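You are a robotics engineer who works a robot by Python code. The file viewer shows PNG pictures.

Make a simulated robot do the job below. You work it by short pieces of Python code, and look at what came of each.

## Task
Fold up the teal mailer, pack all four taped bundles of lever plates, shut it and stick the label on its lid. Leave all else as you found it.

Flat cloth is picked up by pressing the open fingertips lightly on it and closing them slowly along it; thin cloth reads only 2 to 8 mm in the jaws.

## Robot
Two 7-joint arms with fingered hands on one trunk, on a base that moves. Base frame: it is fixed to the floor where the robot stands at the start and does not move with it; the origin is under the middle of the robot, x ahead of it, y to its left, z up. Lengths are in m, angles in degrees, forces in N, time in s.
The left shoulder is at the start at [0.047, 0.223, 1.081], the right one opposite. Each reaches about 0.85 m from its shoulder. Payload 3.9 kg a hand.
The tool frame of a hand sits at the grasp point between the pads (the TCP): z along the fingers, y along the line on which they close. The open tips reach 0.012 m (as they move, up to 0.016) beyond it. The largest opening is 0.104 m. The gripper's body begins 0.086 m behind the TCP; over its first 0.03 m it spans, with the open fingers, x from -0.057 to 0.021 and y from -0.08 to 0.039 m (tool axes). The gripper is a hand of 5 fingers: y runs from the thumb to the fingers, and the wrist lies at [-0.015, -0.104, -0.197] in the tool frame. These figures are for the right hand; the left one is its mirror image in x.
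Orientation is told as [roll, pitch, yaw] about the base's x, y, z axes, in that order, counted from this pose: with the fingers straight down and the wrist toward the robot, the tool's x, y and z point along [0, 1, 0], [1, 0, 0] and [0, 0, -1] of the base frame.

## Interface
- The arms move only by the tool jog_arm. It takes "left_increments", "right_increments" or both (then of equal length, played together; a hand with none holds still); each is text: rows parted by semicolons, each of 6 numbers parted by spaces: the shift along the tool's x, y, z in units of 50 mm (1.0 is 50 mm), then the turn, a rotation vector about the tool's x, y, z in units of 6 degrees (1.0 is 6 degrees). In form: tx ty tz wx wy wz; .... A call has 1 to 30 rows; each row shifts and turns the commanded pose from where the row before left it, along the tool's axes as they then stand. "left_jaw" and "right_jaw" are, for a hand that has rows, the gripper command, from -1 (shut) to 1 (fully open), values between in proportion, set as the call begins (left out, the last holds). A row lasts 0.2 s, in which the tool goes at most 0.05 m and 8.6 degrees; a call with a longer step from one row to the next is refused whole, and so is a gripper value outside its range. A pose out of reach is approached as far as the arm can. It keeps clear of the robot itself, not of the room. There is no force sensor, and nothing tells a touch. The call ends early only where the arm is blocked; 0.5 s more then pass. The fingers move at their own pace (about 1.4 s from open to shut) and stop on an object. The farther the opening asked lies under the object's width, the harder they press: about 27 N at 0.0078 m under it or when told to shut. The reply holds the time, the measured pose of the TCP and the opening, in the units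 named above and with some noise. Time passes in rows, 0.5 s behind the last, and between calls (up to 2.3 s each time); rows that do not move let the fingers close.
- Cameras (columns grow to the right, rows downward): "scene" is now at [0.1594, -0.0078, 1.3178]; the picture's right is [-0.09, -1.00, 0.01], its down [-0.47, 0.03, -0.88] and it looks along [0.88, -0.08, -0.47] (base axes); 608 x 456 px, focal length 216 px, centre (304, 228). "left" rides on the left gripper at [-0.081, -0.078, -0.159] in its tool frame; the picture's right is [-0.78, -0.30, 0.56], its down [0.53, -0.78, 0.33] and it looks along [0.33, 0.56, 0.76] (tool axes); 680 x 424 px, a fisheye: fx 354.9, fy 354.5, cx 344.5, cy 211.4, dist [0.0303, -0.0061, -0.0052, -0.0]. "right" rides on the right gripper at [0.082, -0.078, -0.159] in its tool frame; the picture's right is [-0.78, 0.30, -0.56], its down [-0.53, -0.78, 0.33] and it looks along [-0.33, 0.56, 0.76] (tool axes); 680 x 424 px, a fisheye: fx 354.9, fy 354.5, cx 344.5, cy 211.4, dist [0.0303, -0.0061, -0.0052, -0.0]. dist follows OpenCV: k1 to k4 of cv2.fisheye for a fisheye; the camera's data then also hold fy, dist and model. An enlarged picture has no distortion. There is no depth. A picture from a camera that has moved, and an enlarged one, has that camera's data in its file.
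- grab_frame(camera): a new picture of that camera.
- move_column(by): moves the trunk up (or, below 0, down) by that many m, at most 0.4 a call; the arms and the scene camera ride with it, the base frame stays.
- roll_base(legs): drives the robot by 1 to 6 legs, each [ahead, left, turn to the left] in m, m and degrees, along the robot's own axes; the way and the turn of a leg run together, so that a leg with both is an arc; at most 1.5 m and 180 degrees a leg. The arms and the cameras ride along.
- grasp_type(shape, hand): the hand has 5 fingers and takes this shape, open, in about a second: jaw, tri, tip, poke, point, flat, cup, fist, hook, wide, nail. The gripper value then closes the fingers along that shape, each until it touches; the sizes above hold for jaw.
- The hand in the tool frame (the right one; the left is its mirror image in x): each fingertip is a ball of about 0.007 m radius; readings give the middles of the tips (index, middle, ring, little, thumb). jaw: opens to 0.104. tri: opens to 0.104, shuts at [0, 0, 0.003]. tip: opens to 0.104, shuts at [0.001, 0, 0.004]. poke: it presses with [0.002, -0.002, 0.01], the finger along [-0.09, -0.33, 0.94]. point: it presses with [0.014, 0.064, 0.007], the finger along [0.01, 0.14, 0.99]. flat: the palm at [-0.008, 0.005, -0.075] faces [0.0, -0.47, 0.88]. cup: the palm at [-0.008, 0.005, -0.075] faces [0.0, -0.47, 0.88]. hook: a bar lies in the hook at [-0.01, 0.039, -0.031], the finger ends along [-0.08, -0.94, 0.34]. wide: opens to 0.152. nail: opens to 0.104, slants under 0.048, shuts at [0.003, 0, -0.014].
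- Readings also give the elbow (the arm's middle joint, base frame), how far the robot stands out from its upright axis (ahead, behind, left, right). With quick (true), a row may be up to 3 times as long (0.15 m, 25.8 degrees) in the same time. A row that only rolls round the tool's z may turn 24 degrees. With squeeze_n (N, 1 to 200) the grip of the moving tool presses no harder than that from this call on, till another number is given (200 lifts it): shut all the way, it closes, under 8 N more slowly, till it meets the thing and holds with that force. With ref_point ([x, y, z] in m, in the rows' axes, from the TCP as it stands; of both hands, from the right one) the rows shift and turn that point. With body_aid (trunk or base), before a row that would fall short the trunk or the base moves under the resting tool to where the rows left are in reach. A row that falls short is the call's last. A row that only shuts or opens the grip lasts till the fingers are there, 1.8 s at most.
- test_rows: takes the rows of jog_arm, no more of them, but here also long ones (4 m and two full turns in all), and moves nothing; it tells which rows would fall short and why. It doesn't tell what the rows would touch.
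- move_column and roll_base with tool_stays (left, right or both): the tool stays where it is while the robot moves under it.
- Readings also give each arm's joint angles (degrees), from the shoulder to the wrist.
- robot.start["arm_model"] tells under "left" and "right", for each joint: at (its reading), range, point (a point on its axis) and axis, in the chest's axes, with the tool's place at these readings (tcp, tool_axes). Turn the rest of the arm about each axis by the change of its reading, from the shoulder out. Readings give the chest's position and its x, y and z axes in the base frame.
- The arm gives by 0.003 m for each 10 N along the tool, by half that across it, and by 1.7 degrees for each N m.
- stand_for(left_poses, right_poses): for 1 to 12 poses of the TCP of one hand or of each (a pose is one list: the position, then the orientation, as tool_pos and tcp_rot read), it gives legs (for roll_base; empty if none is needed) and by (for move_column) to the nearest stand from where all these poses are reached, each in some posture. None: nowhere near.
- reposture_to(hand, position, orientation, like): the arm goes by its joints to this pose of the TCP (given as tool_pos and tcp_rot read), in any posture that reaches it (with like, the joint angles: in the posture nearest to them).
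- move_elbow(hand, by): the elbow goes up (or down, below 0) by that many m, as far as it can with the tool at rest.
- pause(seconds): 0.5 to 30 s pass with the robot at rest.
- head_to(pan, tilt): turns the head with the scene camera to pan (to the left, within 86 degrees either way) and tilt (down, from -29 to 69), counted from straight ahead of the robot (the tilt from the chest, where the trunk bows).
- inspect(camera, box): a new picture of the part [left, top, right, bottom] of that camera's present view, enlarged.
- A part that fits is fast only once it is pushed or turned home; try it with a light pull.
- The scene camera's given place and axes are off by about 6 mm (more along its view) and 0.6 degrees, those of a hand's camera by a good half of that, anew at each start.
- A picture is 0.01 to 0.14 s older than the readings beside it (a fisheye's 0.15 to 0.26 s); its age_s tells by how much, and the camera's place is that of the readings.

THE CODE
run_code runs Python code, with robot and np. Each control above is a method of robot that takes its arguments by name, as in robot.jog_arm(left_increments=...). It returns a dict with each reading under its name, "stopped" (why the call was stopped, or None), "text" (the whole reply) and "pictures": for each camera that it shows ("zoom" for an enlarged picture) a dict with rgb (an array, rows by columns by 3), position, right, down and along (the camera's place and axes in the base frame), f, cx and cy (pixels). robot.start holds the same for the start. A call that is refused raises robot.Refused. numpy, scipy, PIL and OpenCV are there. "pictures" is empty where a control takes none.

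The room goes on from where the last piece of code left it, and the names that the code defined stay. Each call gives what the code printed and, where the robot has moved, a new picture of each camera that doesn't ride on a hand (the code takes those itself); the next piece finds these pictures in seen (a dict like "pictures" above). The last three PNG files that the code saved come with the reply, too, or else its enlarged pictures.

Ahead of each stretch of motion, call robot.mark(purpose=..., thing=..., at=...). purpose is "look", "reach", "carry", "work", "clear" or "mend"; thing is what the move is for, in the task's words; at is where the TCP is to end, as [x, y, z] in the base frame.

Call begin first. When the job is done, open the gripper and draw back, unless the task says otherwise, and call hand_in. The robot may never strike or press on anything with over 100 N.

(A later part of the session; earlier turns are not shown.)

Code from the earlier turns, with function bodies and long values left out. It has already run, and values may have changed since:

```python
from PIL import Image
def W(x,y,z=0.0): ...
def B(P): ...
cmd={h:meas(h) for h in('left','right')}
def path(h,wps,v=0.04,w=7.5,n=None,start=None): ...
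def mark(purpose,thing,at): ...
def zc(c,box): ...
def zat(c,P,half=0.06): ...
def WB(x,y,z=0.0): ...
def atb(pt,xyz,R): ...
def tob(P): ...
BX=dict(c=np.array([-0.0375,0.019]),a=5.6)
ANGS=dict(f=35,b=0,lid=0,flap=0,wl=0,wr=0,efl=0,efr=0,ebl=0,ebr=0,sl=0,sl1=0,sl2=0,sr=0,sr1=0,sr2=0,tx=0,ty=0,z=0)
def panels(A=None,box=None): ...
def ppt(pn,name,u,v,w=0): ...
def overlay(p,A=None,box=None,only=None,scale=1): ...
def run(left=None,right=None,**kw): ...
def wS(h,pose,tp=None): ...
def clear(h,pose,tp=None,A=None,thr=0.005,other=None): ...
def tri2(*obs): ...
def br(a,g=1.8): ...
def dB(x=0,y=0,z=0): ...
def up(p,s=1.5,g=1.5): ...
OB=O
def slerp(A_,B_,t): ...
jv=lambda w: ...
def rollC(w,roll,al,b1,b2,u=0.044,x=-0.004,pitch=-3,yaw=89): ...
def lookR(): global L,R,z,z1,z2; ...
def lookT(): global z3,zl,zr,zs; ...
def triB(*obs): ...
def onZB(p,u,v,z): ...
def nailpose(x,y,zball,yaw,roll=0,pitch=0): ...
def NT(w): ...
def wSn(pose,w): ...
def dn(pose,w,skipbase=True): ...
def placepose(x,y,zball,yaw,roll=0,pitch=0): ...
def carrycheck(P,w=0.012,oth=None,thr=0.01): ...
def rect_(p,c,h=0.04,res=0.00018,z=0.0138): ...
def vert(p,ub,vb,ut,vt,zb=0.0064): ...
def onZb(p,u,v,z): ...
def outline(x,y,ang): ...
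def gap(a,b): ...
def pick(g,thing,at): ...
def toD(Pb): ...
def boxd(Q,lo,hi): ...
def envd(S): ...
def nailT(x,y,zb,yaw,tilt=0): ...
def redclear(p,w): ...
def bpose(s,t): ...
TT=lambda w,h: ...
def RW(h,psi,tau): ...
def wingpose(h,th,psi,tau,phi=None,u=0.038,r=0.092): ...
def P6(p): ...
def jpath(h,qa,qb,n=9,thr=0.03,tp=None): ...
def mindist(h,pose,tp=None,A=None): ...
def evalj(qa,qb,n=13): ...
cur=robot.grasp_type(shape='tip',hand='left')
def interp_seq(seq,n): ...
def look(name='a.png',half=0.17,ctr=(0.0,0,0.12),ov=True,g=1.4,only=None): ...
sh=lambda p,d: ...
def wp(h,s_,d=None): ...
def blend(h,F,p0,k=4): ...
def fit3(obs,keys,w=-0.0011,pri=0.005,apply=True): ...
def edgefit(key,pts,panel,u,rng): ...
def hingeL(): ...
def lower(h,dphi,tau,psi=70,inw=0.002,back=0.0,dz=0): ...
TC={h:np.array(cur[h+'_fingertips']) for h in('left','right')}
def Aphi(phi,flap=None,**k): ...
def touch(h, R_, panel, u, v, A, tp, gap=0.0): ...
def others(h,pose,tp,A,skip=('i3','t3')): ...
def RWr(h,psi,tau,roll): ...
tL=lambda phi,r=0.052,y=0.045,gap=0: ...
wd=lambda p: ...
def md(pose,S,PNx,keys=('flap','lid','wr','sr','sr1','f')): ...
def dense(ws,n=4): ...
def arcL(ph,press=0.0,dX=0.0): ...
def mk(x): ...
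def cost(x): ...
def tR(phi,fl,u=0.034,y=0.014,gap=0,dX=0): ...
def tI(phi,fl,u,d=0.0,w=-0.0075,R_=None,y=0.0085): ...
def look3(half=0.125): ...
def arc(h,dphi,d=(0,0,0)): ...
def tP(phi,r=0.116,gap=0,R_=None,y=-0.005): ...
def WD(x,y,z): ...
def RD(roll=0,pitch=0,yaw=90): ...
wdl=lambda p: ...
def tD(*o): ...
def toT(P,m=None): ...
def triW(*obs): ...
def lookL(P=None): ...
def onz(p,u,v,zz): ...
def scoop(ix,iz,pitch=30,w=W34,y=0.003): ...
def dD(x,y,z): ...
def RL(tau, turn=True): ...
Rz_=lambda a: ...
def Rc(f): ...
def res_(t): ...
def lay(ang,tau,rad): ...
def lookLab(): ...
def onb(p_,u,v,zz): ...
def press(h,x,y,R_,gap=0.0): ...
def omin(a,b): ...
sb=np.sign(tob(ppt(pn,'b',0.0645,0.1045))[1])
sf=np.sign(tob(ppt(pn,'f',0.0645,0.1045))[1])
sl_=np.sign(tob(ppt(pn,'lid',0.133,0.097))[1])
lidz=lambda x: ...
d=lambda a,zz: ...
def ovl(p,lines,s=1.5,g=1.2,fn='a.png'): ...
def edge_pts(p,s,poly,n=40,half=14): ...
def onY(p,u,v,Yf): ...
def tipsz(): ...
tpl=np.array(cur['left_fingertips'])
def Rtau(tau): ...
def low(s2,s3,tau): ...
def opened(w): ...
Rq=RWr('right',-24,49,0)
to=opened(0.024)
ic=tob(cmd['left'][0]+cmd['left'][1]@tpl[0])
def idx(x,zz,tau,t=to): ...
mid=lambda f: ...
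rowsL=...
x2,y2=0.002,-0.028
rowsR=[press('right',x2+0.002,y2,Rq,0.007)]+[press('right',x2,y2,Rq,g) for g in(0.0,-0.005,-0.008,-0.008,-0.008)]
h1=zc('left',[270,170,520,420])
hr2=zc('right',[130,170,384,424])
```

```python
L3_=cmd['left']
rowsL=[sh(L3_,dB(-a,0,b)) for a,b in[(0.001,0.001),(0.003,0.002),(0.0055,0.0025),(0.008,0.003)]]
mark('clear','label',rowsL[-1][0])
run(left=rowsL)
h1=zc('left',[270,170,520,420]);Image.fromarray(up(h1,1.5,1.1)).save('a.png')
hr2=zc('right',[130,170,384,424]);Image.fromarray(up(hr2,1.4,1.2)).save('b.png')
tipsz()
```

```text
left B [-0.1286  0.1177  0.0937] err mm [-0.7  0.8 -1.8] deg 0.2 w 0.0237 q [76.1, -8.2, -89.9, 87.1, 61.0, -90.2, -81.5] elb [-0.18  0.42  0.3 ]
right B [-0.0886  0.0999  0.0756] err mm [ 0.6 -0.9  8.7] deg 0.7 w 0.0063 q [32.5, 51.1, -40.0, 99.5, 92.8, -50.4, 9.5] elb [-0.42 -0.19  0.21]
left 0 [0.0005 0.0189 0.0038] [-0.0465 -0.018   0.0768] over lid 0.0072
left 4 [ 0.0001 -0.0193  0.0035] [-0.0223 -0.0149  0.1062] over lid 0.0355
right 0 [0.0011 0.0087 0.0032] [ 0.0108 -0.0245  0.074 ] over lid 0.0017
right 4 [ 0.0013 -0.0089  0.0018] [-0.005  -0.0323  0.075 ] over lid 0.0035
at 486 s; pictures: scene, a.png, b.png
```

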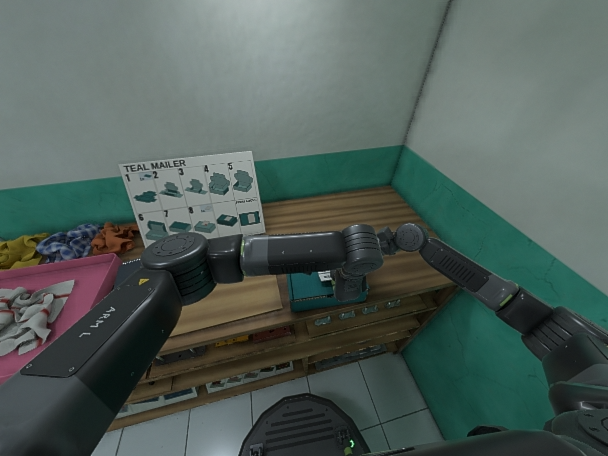

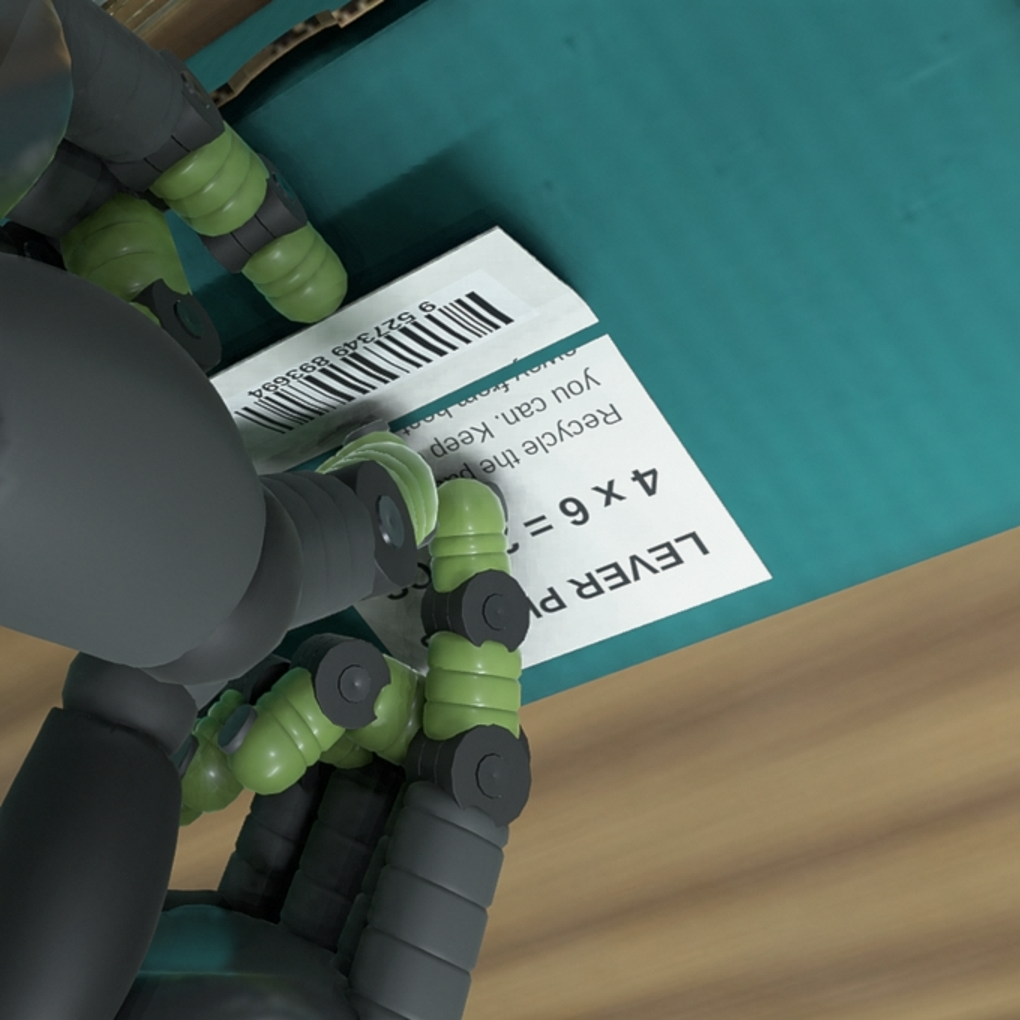

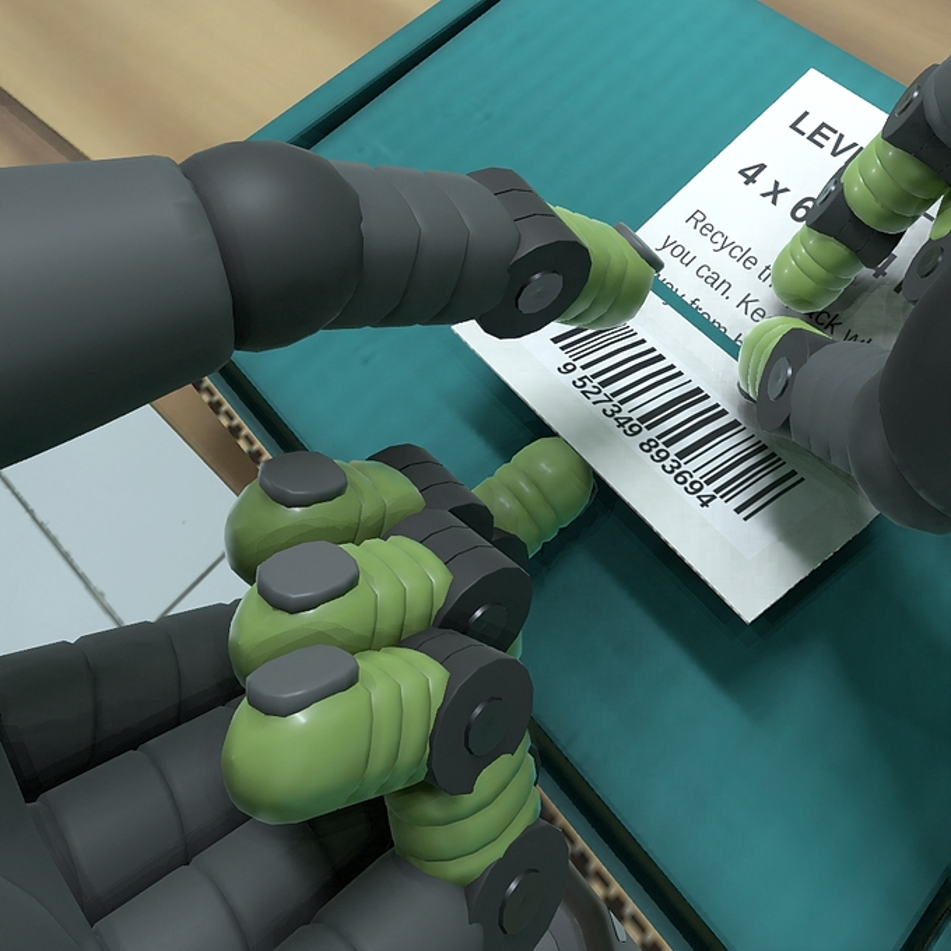

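```python
L4=cmd['left']
rowsL=[sh(L4,dB(-a,0,b)) for a,b in[(0.003,0.0),(0.008,0.001),(0.015,0.005),(0.023,0.013),(0.028,0.022)]]
print([clear('left',p,thr=0.008) for p in rowsL])
mark('clear','label',rowsL[-1][0])
run(left=rowsL)
h1=zc('left',[270,170,520,420]);Image.fromarray(up(h1,1.5,1.1)).save('a.png')
hr2=zc('right',[130,170,384,424]);Image.fromarray(up(hr2,1.4,1.2)).save('b.png')
tipsz()
```

```text
[['lid-i3 8'], [], [], [], []]
left B [-0.1555  0.1203  0.1167] err mm [ 0.3  1.2 -0.8] deg 0.1 w 0.0237 q [77.2, -8.6, -88.4, 92.7, 62.3, -94.1, -76.9] elb [-0.17  0.42  0.31]
right B [-0.0889  0.1     0.0777] err mm [ 0.2 -0.7 10.8] deg 0.7 w 0.0043 q [32.6, 51.1, -40.0, 99.5, 92.8, -50.4, 9.5] elb [-0.42 -0.19  0.21]
left 0 [0.0005 0.0189 0.0038] [-0.0736 -0.0177  0.0998] over lid 0.0314
left 4 [ 0.0001 -0.0193  0.0035] [-0.0493 -0.0144  0.1292] over lid 0.0597
right 0 [0.0006 0.0104 0.0038] [ 0.012  -0.0237  0.0753] over lid 0.003
right 4 [-0.0001 -0.0095  0.0028] [-0.0058 -0.0328  0.0755] over lid 0.0039
at 488 s; pictures: scene, a.png, b.png
```

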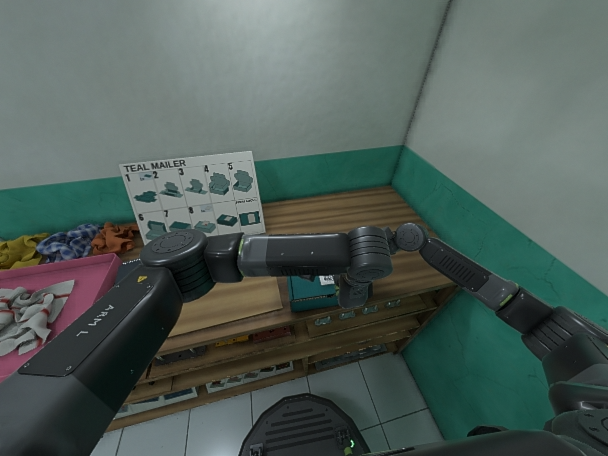

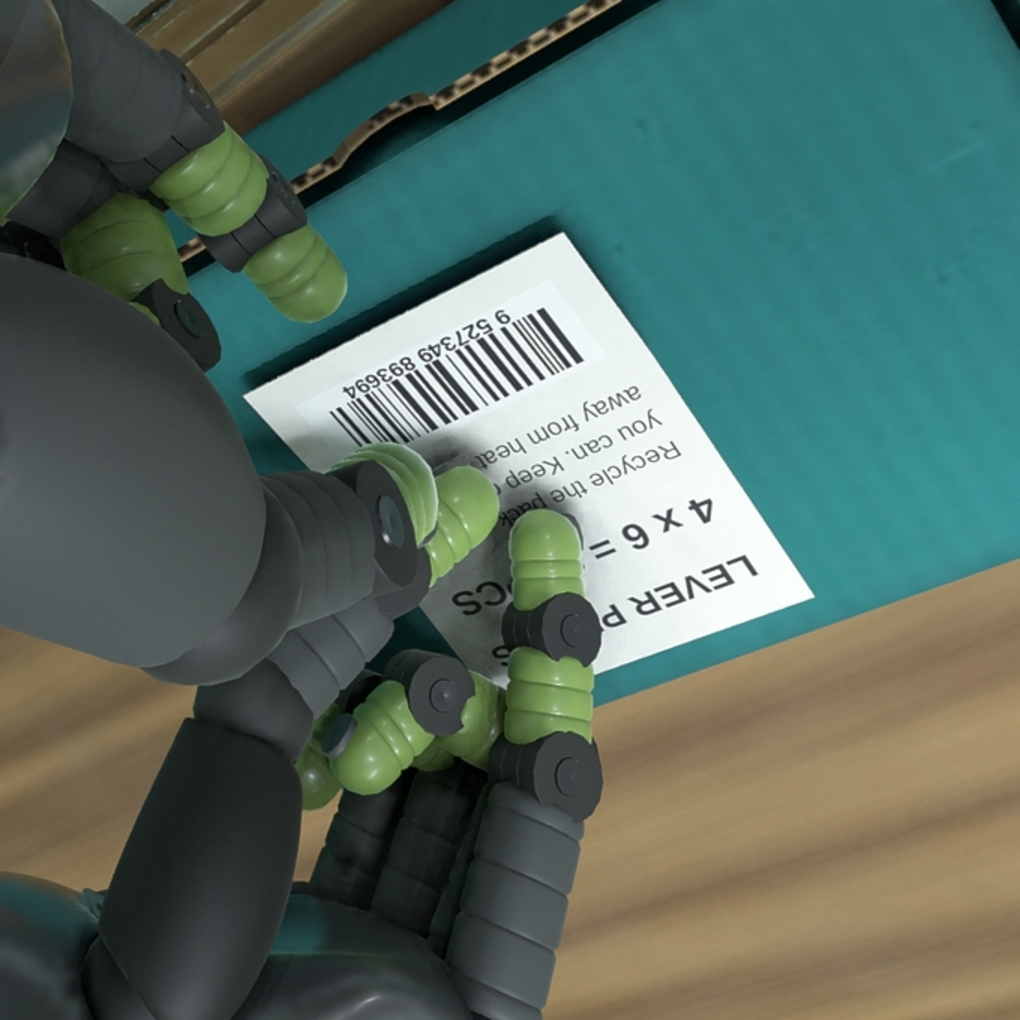

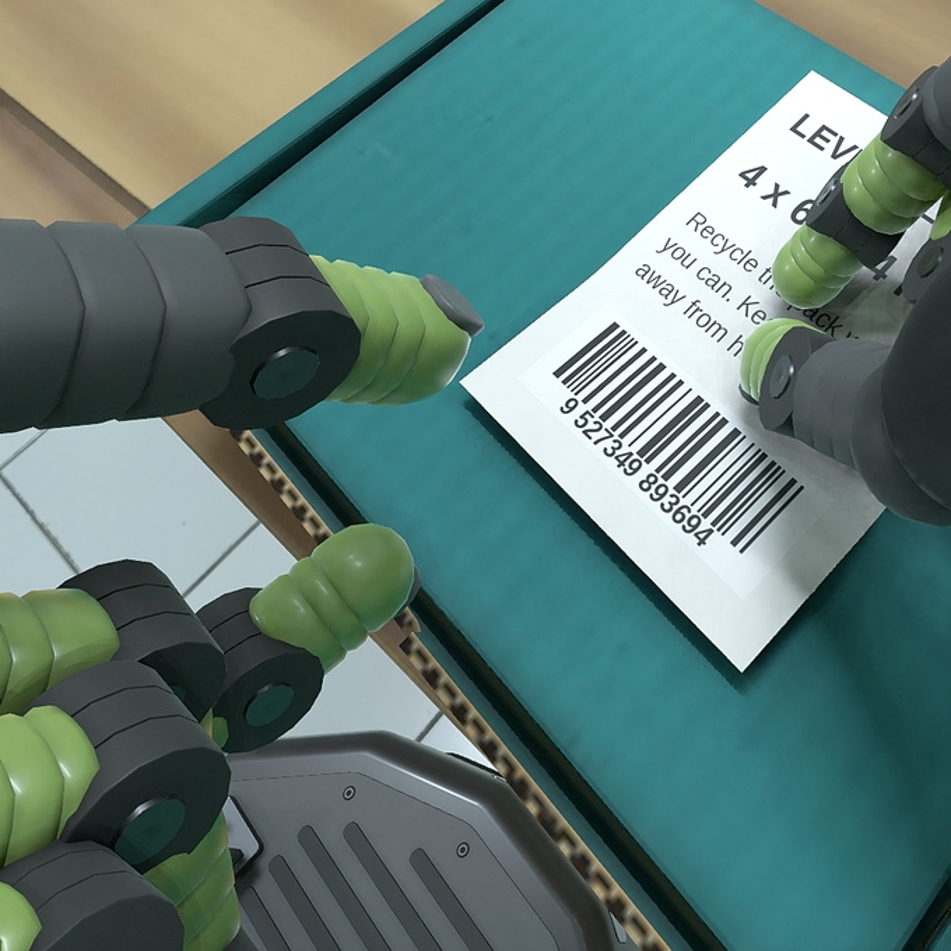

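```python
pn=panels(ANGS)
for k in ('flap','wl'): print(k,np.round(pn[k][1],4).tolist())
L5=cmd['left']
Lend=(L5[0]+W(-0.015,0.20,0.10)-W(0,0,0),L5[1])
rowsL=path('left',[(L5[0]+W(-0.012,0.04,0.045)-W(0,0,0),L5[1]),Lend],v=0.04)
R3=RWr('right',-8,54,0)
up0=press('right',x2,y2,Rq,0.004)
rowsR=[press('right',x2,y2,Rq,-0.002),up0]+path('right',[press('right',-0.012,-0.025,slerp(Rq,R3,0.4),0.014),press('right',-0.032,-0.02,R3,0.011)],n=5,start=up0)+[press('right',-0.033,-0.02,R3,g) for g in(0.003,-0.003,-0.0065,-0.0065,-0.0065)]
print(len(rowsL),len(rowsR),B(Lend[0]),wdl(Lend))
to2=opened(0.104)
for i,b in enumerate(rowsR):
    a=rowsL[min(i,len(rowsL)-1)];tt=opened(min(0.104,0.024+0.015*(i+1)))
    print(i,omin(wS('right',b),wS('left',a,tt)),clear('left',a,tt,thr=0.012),[c for c in clear('right',b,thr=0.008) if '-i3' not in c and '-t3' not in c])
run(left=rowsL,right=rowsR,test=True)
```

```text
flap [[0.0, -0.091], [0.045, -0.091], [0.056, -0.085], [0.0595, -0.074], [0.0595, 0.074], [0.056, 0.085], [0.045, 0.091], [0.0, 0.091]]
wl [[0.0, -0.002], [0.012, -0.005], [0.024, -0.014], [0.036, -0.028], [0.055, -0.06], [0.055, -0.108], [0.0, -0.126]]
7 12 [-0.1708  0.3191  0.2175] 0.30126484226607814
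0 (67, 't1', 't3') [] []
1 (93, 'cam', 'l3') [] []
2 (106, 'cam', 'l2') [] []
3 (118, 'cam', 'l2') [] []
4 (136, 'cam', 'l2') [] []
5 (160, 'cam', 'palm') [] []
6 (172, 'cam', 'palm') [] []
7 (172, 'cam', 'palm') [] []
8 (171, 'cam', 'palm') [] []
9 (171, 'cam', 'palm') [] []
10 (171, 'cam', 'palm') [] []
11 (171, 'cam', 'palm') [] []
left n 12 end q [  83.   24.  -73.  130.   78. -106.  -75.] maxerr 0.0000 q6min -106.0 elbow Y min 0.424 z min 0.314
right n 12 end q [ 25.  57. -42. 118.  57. -43.  50.] maxerr 0.0001 q6min -51.0 elbow Y min -0.211 z min 0.206
every row is in reach
left fingertips at the last pose, as now bent (base frame): [[0.492, 0.307, 1.001], [0.47, 0.296, 1.052], [0.468, 0.279, 1.061], [0.467, 0.268, 1.066], [0.515, 0.315, 1.031]]
right fingertips at the last pose, as now bent (base frame): [[0.611, 0.131, 0.867], [0.611, 0.09, 0.902], [0.613, 0.072, 0.9], [0.616, 0.06, 0.899], [0.593, 0.123, 0.867]]
at 488 s; pictures: scene
```

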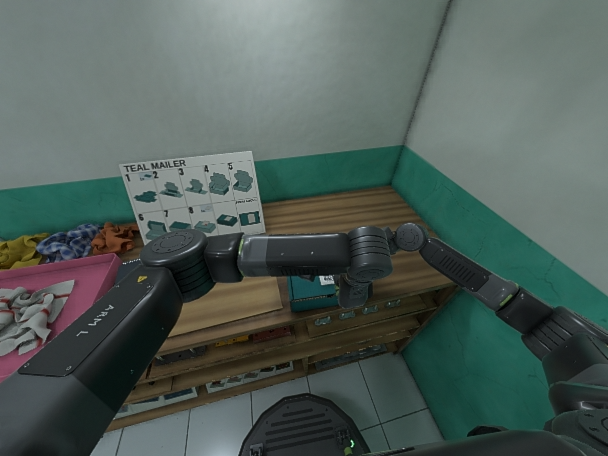

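```python
print(B(cmd['left'][0]).round(4),B(L5[0]).round(4),B(cmd['right'][0]).round(4),cur['time_s'])
assert np.linalg.norm(cmd['left'][0]-L5[0])<1e-4
mark('work','label',rowsR[-1][0])
run(left=rowsL,right=rowsR,left_jaw=1)
tipsz()
z=zat('scene',WB(0.0,0,0.06),0.125);Image.fromarray(up(z,2,1.4)).save('z.png')
hr2=zc('right',[170,130,430,390]);Image.fromarray(up(hr2,1.4,1.2)).save('b.png')
```

```text
[-0.1558  0.1191  0.1175] [-0.1558  0.1191  0.1175] [-0.0891  0.1007  0.0669] 487.9
left B [-0.1737  0.3199  0.2159] err mm [-2.9  0.8 -1.6] deg 0.0 w 0.092 q [90.7, 25.0, -80.7, 131.1, 81.7, -98.5, -71.9] elb [-0.17  0.61  0.38]
right B [-0.1227  0.1113  0.075 ] err mm [ 1.3 -0.1  7.9] deg 0.8 w 0.0043 q [24.5, 58.4, -41.2, 119.7, 58.0, -42.1, 50.1] elb [-0.46 -0.21  0.22]
left 0 [0.0003 0.0581 0.0019] [-0.1344  0.1772  0.1703] over lid 0.1047
left 4 [ 0.0003 -0.0592  0.002 ] [-0.0591  0.1858  0.2598] over lid 0.1908
right 0 [0.0005 0.0091 0.0038] [-0.0223 -0.0181  0.0723] over lid 0.0016
right 4 [ 0.0017 -0.0099  0.0027] [-0.0412 -0.0205  0.0737] over lid 0.0038
at 492 s; pictures: scene, z.png, b.png
```

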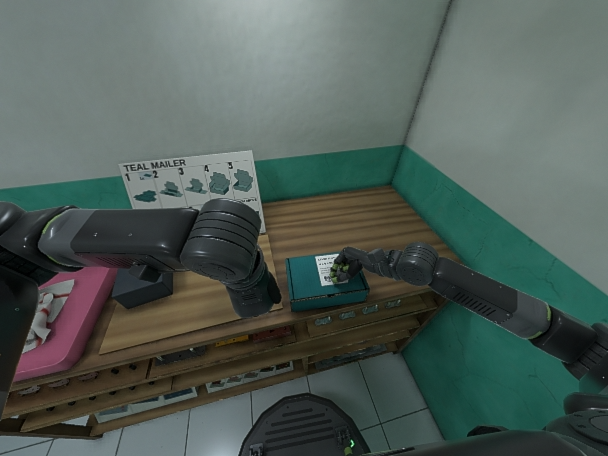

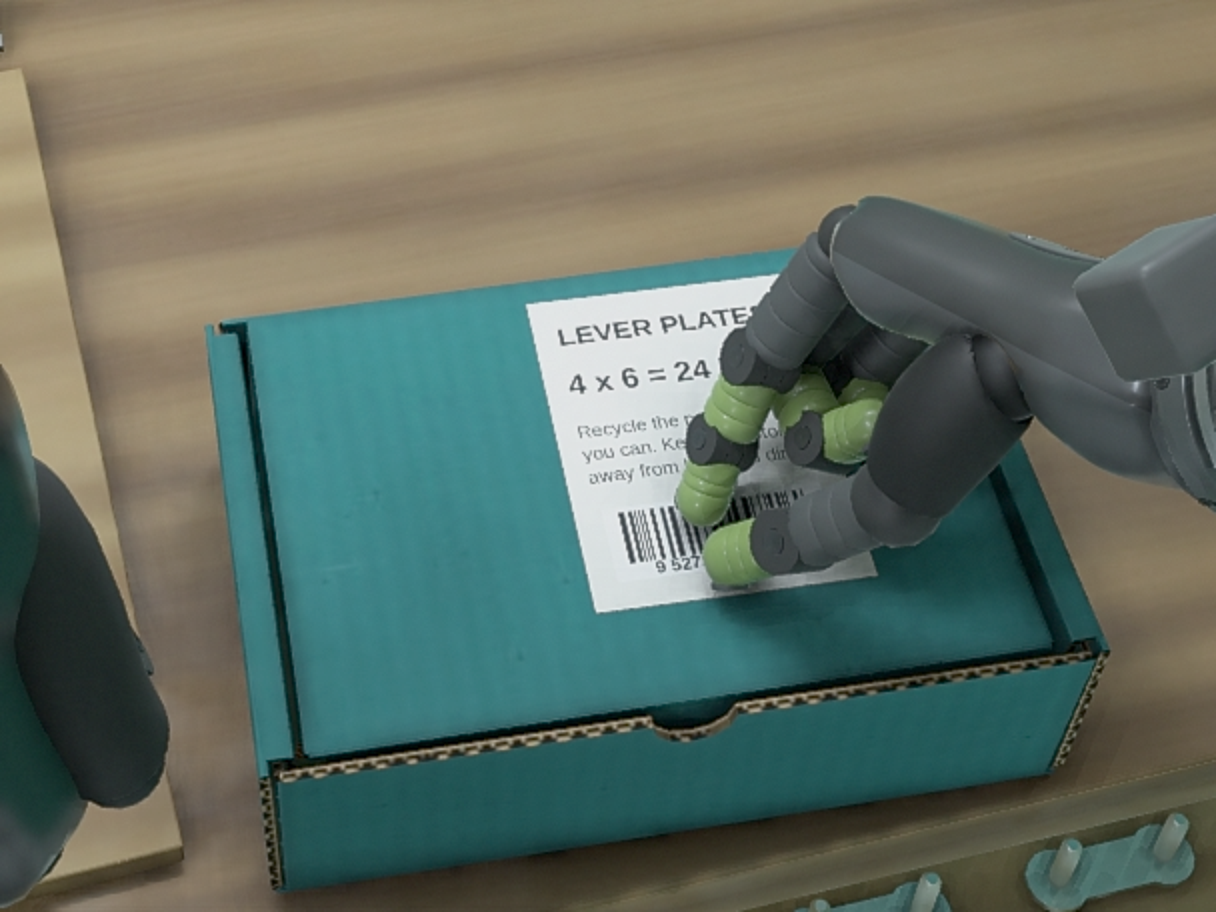

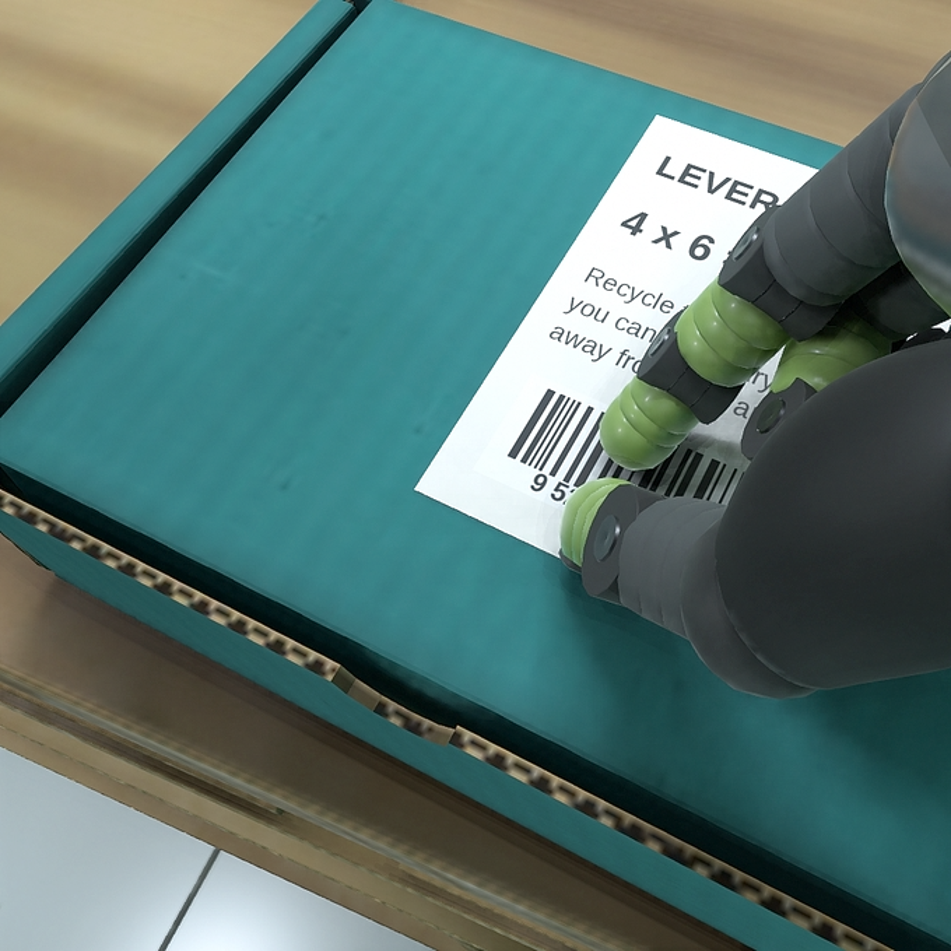

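```python
obs=OB(z,2,[(219,323,'b',0.0645,sb*0.1045),(278,777,'f',0.0645,sf*0.1045),(1091,655,'f',0.0645,-sf*0.1045),(304,758,'lid',0.133,sl_*0.097),(1053,645,'lid',0.133,-sl_*0.097)])
fit3(obs,['f','b','lid'],pri=0.3);print(BX)
pn=panels(ANGS)
for u in (0,0.066,0.133): print(tob(ppt(pn,'lid',u,0,-0.0011)).round(4))
print('far-left',tri2((z,526/2,304/2),(hr2,657/1.4,115/1.4)),'near-left',tri2((z,596/2,613/2),(hr2,415/1.4,489/1.4)),'near-right',onb(z,877/2,575/2,0.063).round(4))
print([B(ppt(pn,'f',0,s*0.1045)).round(3) for s in(1,-1)])
Image.fromarray(overlay({**z,'rgb':br(z['rgb'],1.4)},only=['lid','f','b'],scale=2)).save('z.png')
```

```text
shift [-5.  -1.   0.1] {'f': 85.489, 'b': 93.383, 'lid': 89.244} res [0.3 0.3 0.5 0.1 0.3]
{'c': array([-0.0951,  0.1298]), 'a': np.float64(-4.522305291144598)}
[0.0646 0.     0.0677]
[-0.0013 -0.      0.0647]
[-0.0682  0.      0.0616]
far-left (array([0.0594, 0.0157, 0.0657]), [np.float64(0.5), np.float64(0.5)]) near-left (array([-0.0399,  0.0171,  0.0618]), [np.float64(0.5), np.float64(0.5)]) near-right [-0.042  -0.0583  0.063 ]
[array([-0.172,  0.031,  0.002]), array([-0.155,  0.239,  0.002])]
at 492 s; pictures: z.png
```

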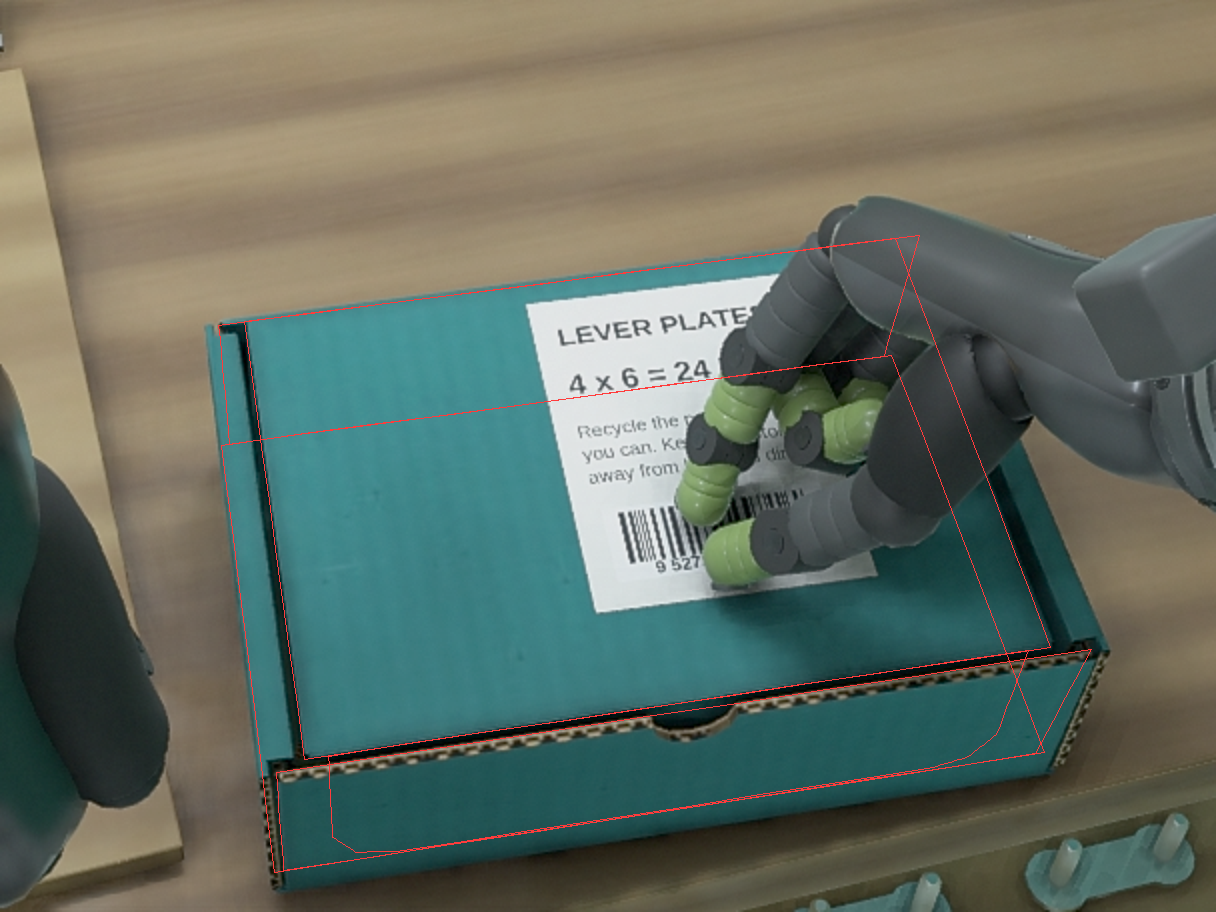

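```python
def onlid(p,u,v):
    q=onb(p,u,v,0.065)
    for _ in range(3): q=onb(p,u,v,0.0647+0.046*q[0])
    return q
for nm,uv in [('far-left',(657,115)),('near-left',(415,489)),('back edge',(500,35)),('back edge',(750,117)),('front edge',(150,545)),('front edge',(600,780)),('left edge',(200,190))]:
    print(nm,onlid(hr2,uv[0]/1.4,uv[1]/1.4).round(4))
print()
for nm,uv in [('far-left',(526,304)),('near-left',(596,613)),('near-right',(877,575)),('back edge',(525,283)),('back edge',(750,254)),('lid FL',(304,758)),('lid FR',(1053,645)),('lid BL',(247,322))]:
    print(nm,onlid(z,uv[0]/2,uv[1]/2).round(4))
import glob,os
fs=sorted(glob.glob('*.png'),key=os.path.getmtime);print(len(fs),[f for f in fs if not f[0].isdigit()])
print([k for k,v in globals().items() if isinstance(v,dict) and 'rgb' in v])
```

```text
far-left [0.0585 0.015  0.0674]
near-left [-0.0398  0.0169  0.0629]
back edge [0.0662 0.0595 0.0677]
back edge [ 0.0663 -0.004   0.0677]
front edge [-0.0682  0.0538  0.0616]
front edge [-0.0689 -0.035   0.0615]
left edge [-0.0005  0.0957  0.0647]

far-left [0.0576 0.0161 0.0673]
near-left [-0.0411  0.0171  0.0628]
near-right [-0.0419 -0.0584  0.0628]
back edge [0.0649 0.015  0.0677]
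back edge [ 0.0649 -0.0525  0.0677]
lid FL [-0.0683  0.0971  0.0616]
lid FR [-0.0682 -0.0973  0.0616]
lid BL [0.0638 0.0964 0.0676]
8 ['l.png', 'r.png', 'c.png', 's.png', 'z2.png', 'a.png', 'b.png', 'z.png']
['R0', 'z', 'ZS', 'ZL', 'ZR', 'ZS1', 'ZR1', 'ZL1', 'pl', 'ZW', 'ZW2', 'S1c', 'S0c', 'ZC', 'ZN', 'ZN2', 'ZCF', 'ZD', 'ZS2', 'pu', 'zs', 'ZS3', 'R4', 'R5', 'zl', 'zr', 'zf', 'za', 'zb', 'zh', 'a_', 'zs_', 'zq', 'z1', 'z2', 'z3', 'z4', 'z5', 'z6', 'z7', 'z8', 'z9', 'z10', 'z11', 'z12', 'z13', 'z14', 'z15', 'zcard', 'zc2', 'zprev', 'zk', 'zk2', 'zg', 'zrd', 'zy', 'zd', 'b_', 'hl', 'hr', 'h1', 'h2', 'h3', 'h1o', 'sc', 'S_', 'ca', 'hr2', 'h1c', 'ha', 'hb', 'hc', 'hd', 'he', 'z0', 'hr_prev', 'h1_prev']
at 492 s; pictures: none, as the robot has not moved
```

```python
ims=[globals()[k] for k in ('zcard','zc2','ca')]
for p,fn in zip(ims,('a.png','b.png','z.png')): Image.fromarray(up(p,1.6,1.1)).save(fn)
```

```text
at 492 s; pictures: a.png, b.png, z.png
```

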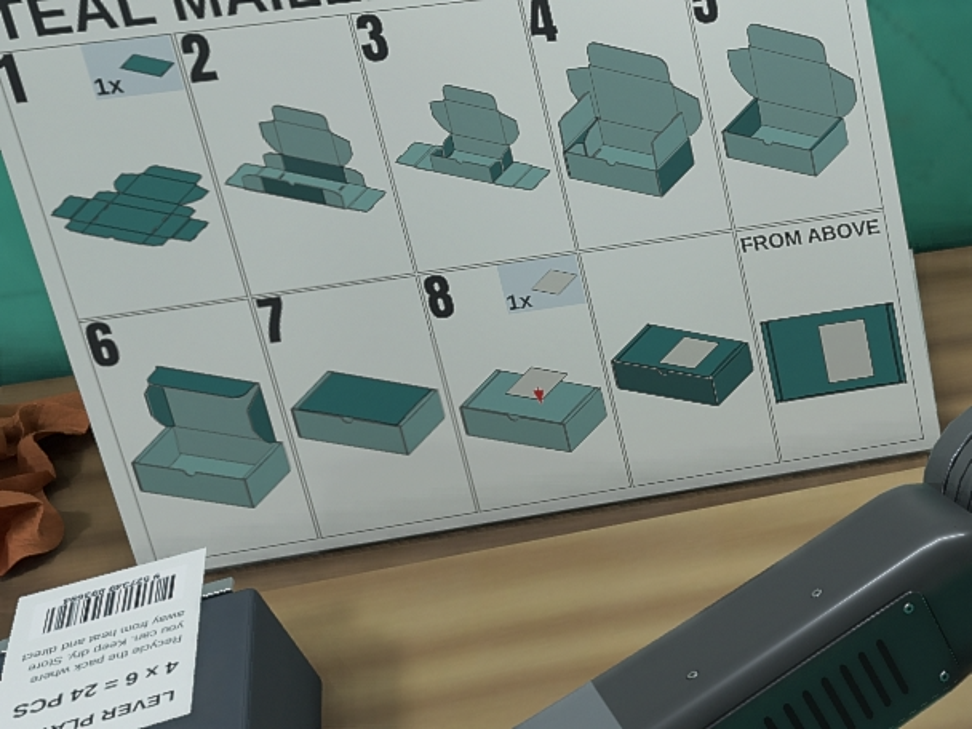

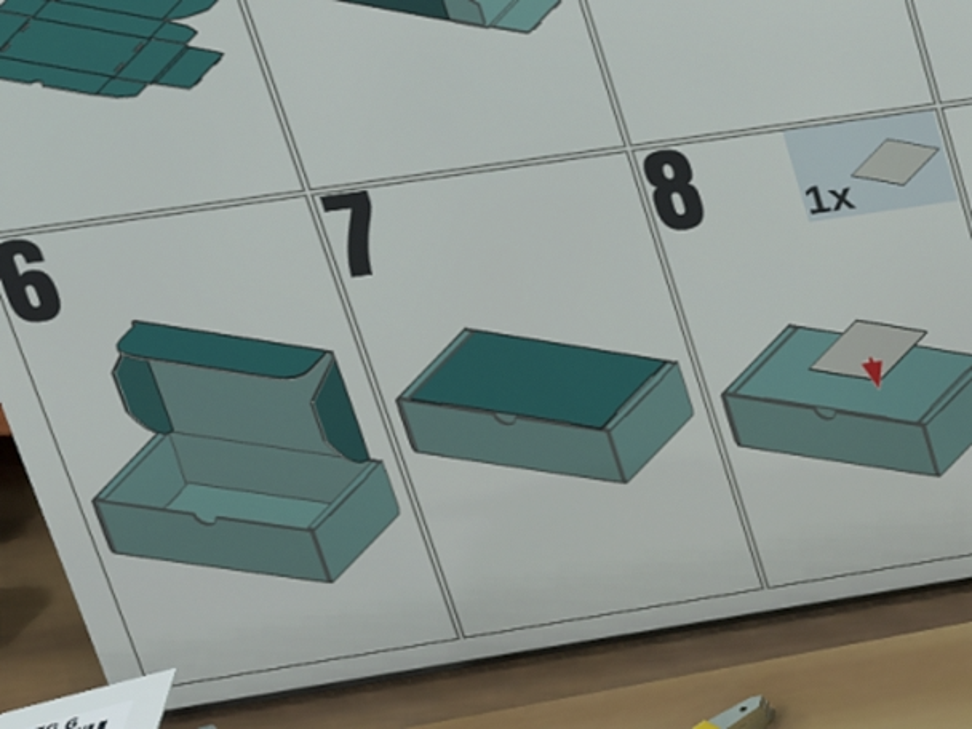

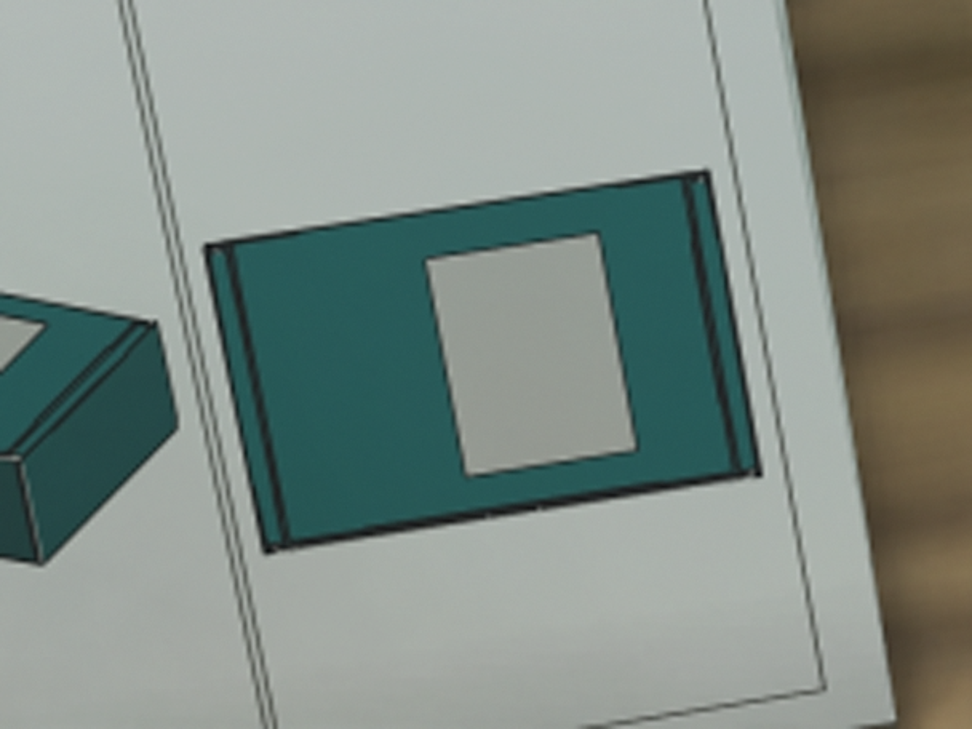

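```python
ANGS.update(f=87.6,b=91.4,lid=91.07)
BX['c']=BX['c']+np.array([-0.0017,0.0001])
pn=panels(ANGS);print([tob(ppt(pn,'lid',u,0,-0.0011)).round(4) for u in (0,0.133)],onlid(z,596/2,613/2).round(4),onlid(z,526/2,304/2).round(4),onlid(z,304/2,758/2).round(4))
tr=TC['right'].copy();tr[0]=[0.0005,0.018,0.0038];tr[4]=[0,-0.0185,0.003]
pt=press('right',-0.0345,-0.024,R3,-0.005)
print([tob(pt[0]+pt[1]@tr[i]).round(4) for i in (0,4)],clear('right',pt,tr,thr=0.008))
print(tob(cmd['right'][0]).round(4))
```

```text
[array([0.0669, 0.    , 0.0678]), array([-0.066,  0.   ,  0.062])] [-0.0394  0.0171  0.0629] [0.0592 0.0162 0.0674] [-0.0666  0.0972  0.0616]
[array([-0.0163, -0.0209,  0.0657]), array([-0.0523, -0.0268,  0.0661])] ['lid-i3 -7', 'lid-t3 -5', 'flap-t3 8']
[-0.0256 -0.0205  0.0671]
at 492 s; pictures: none, as the robot has not moved
```

```python
xt,yt=-0.0345,-0.024
rowsR=[press('right',-0.027,-0.02,R3,0.002),press('right',-0.029,-0.021,R3,0.008),press('right',xt,yt,R3,0.008),press('right',xt,yt,R3,0.003),press('right',xt,yt,R3,-0.002),press('right',xt,yt,R3,-0.005)]
mark('work','label',rowsR[-1][0])
run(right=rowsR[:1]+rowsR[1:2])
hr2=zc('right',[170,130,430,390]);Image.fromarray(up(hr2,1.4,1.2)).save('a.png')
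run(right=rowsR[2:3]*2+rowsR[3:],right_jaw=jv(0.022))
tipsz()
hrA=zc('right',[170,130,430,390]);Image.fromarray(up(hrA,1.4,1.2)).save('b.png')
zA=zat('scene',WB(0.0,-0.02,0.06),0.09);Image.fromarray(up(zA,2,1.3)).save('z.png')
```

```text
left B [-0.1722  0.3192  0.2149] err mm [-1.4  0.1 -2.6] deg 0.0 w 0.092 q [90.8, 25.0, -80.6, 131.1, 81.8, -98.5, -71.9] elb [-0.17  0.61  0.38]
right B [-0.1256  0.1073  0.0817] err mm [ 1.1 -2.  -0. ] deg 0.2 w 0.004 q [24.9, 59.6, -40.5, 121.2, 58.8, -43.6, 51.0] elb [-0.46 -0.21  0.23]
left B [-0.1721  0.3189  0.2157] err mm [-1.3 -0.1 -1.8] deg 0.0 w 0.092 q [90.7, 25.0, -80.7, 131.1, 81.7, -98.5, -71.9] elb [-0.17  0.61  0.38]
right B [-0.1317  0.1058  0.0755] err mm [ 0.8 -0.9  7. ] deg 0.7 w 0.0225 q [22.8, 60.4, -40.5, 121.1, 58.1, -40.9, 50.4] elb [-0.47 -0.21  0.23]
left 0 [0.0003 0.0581 0.0019] [-0.1257  0.178   0.1701] over lid 0.1041
left 4 [ 0.0003 -0.0592  0.002 ] [-0.0504  0.1865  0.2596] over lid 0.1902
right 0 [0.0004 0.0162 0.0024] [-0.017  -0.0229  0.074 ] over lid 0.003
right 4 [-0.0003 -0.0189  0.0037] [-0.0518 -0.0275  0.0721] over lid 0.0027
at 496 s; pictures: scene, a.png, b.png, z.png
```

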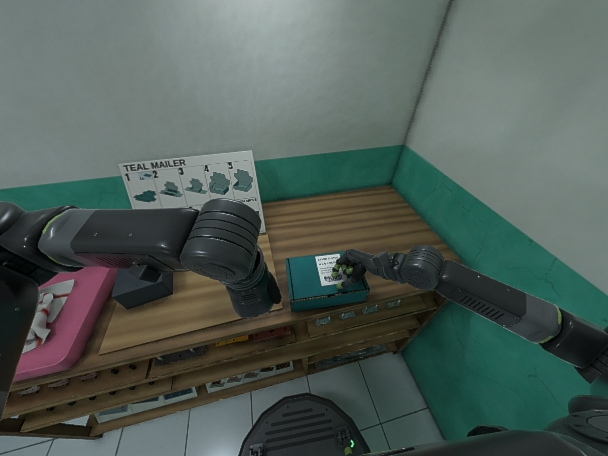

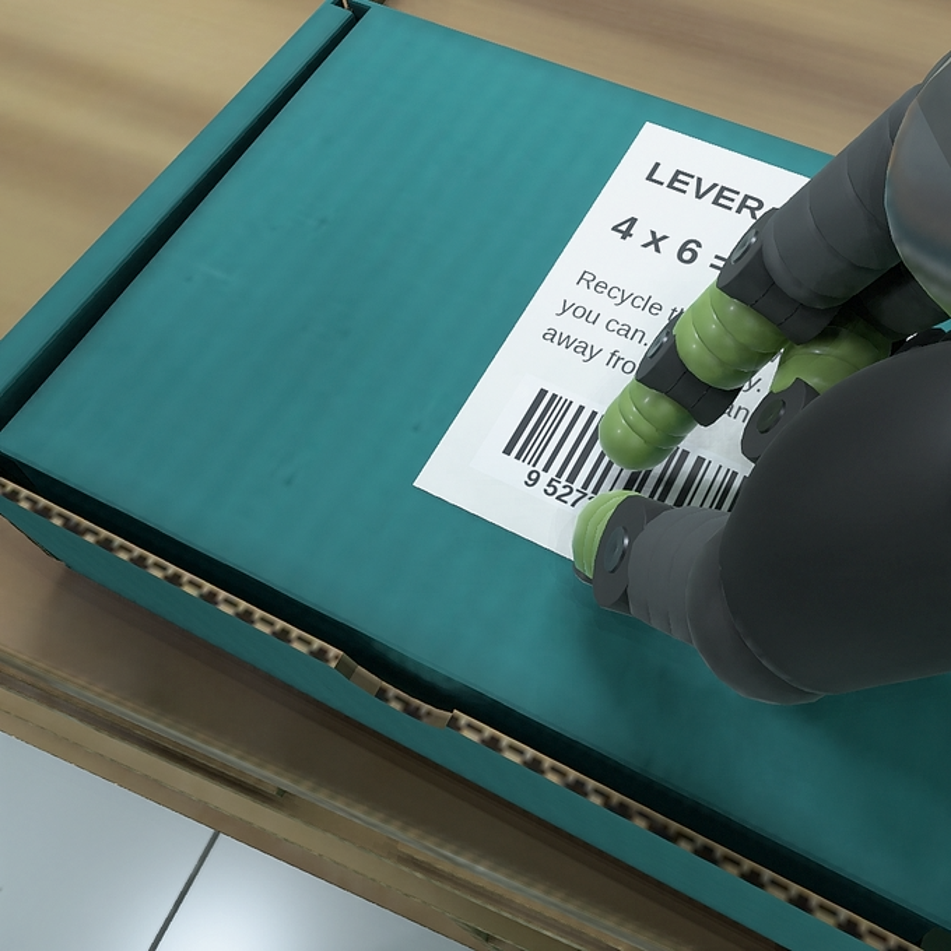

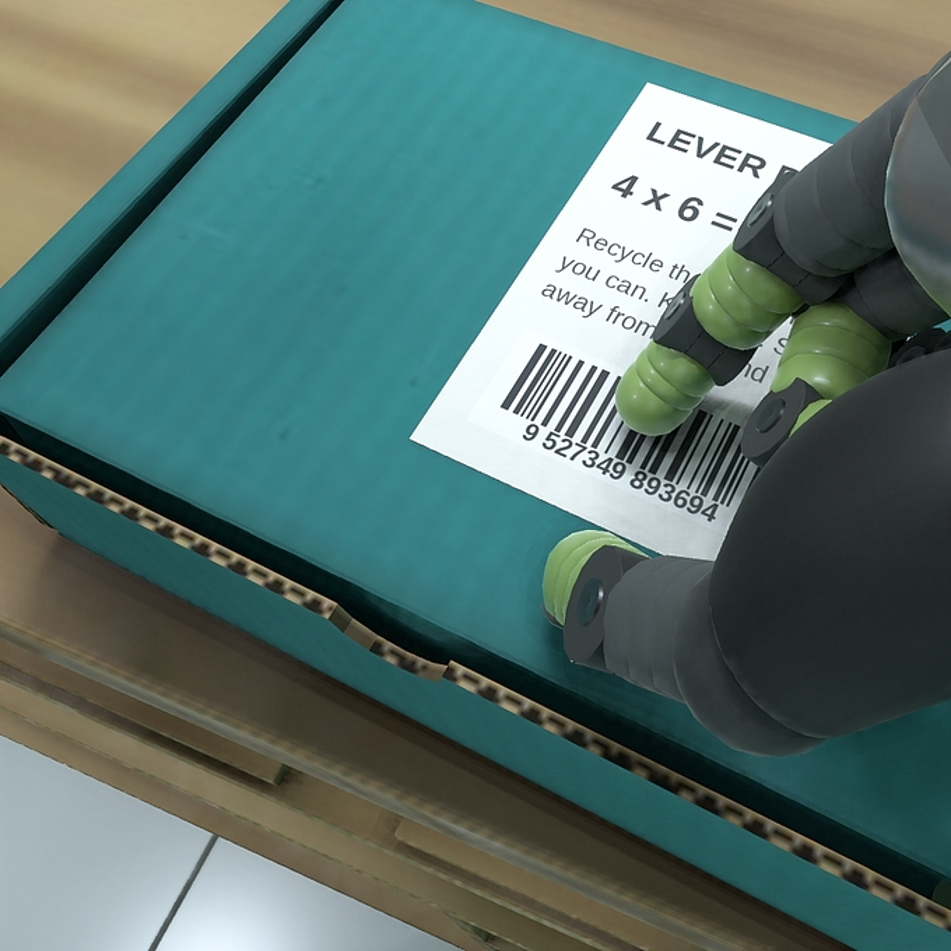

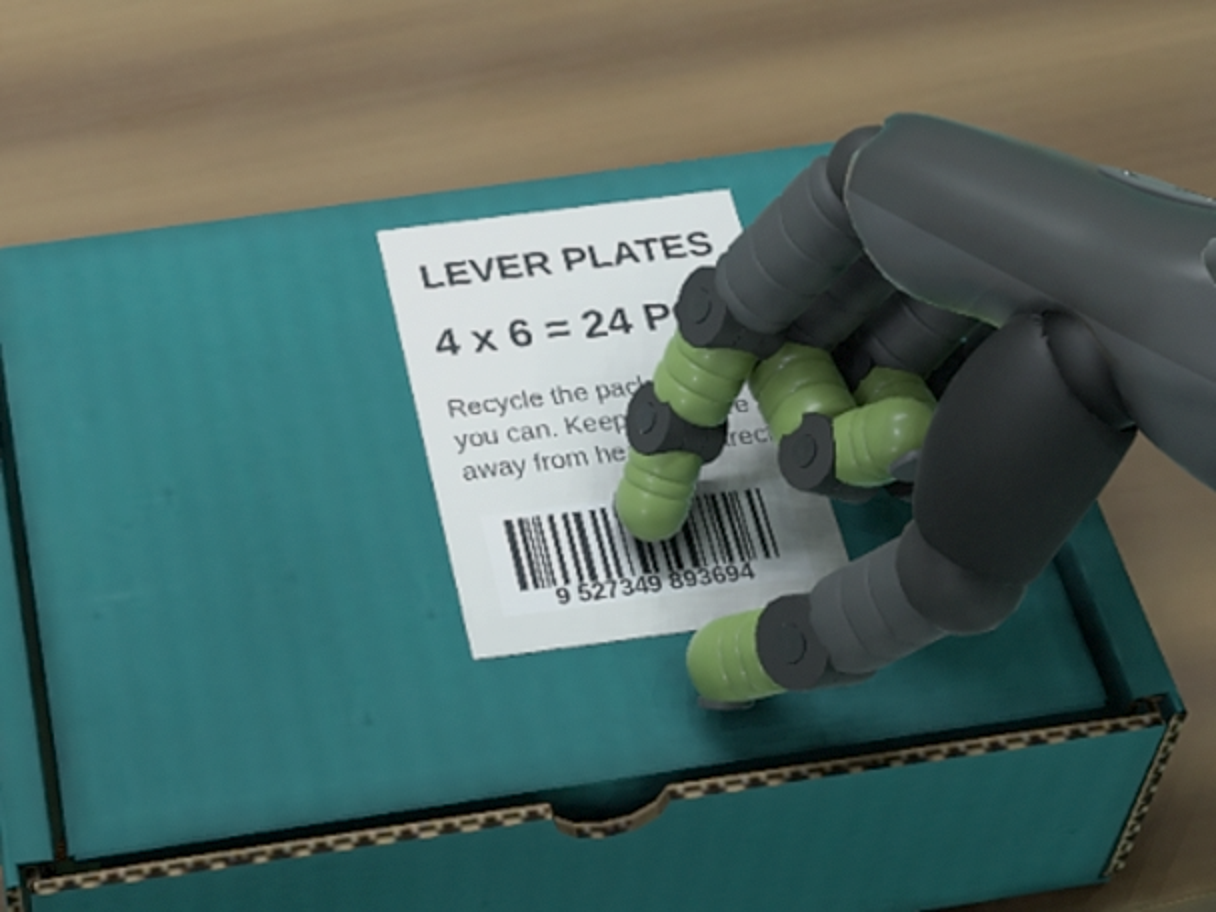

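```python
mark('work','label',cmd['right'][0])
run(right=[cmd['right']]*3,right_jaw=jv(0.012),squeeze_n=8)
tipsz()
hrB=zc('right',[170,130,430,390]);Image.fromarray(up(hrB,1.4,1.2)).save('b.png')
zB=zat('scene',WB(0.0,-0.02,0.06),0.09);Image.fromarray(up(zB,2,1.3)).save('z.png')
```

```text
left B [-0.1729  0.3198  0.2164] err mm [-2.1  0.7 -1.1] deg 0.2 w 0.092 q [90.8, 25.0, -80.7, 131.1, 81.7, -98.5, -71.9] elb [-0.17  0.61  0.38]
right B [-0.1321  0.1053  0.0754] err mm [ 0.4 -1.4  6.9] deg 0.4 w 0.0084 q [22.8, 60.5, -40.5, 121.2, 58.3, -41.1, 50.4] elb [-0.47 -0.21  0.23]
left 0 [0.0003 0.0581 0.0019] [-0.1264  0.1788  0.1707] over lid 0.1047
left 4 [ 0.0003 -0.0592  0.002 ] [-0.0514  0.1872  0.2605] over lid 0.1911
right 0 [0.0013 0.0114 0.0037] [-0.0224 -0.0226  0.0732] over lid 0.0025
right 4 [-0.0006 -0.0149  0.0041] [-0.0483 -0.0275  0.0717] over lid 0.0021
at 499 s; pictures: scene, b.png, z.png
```

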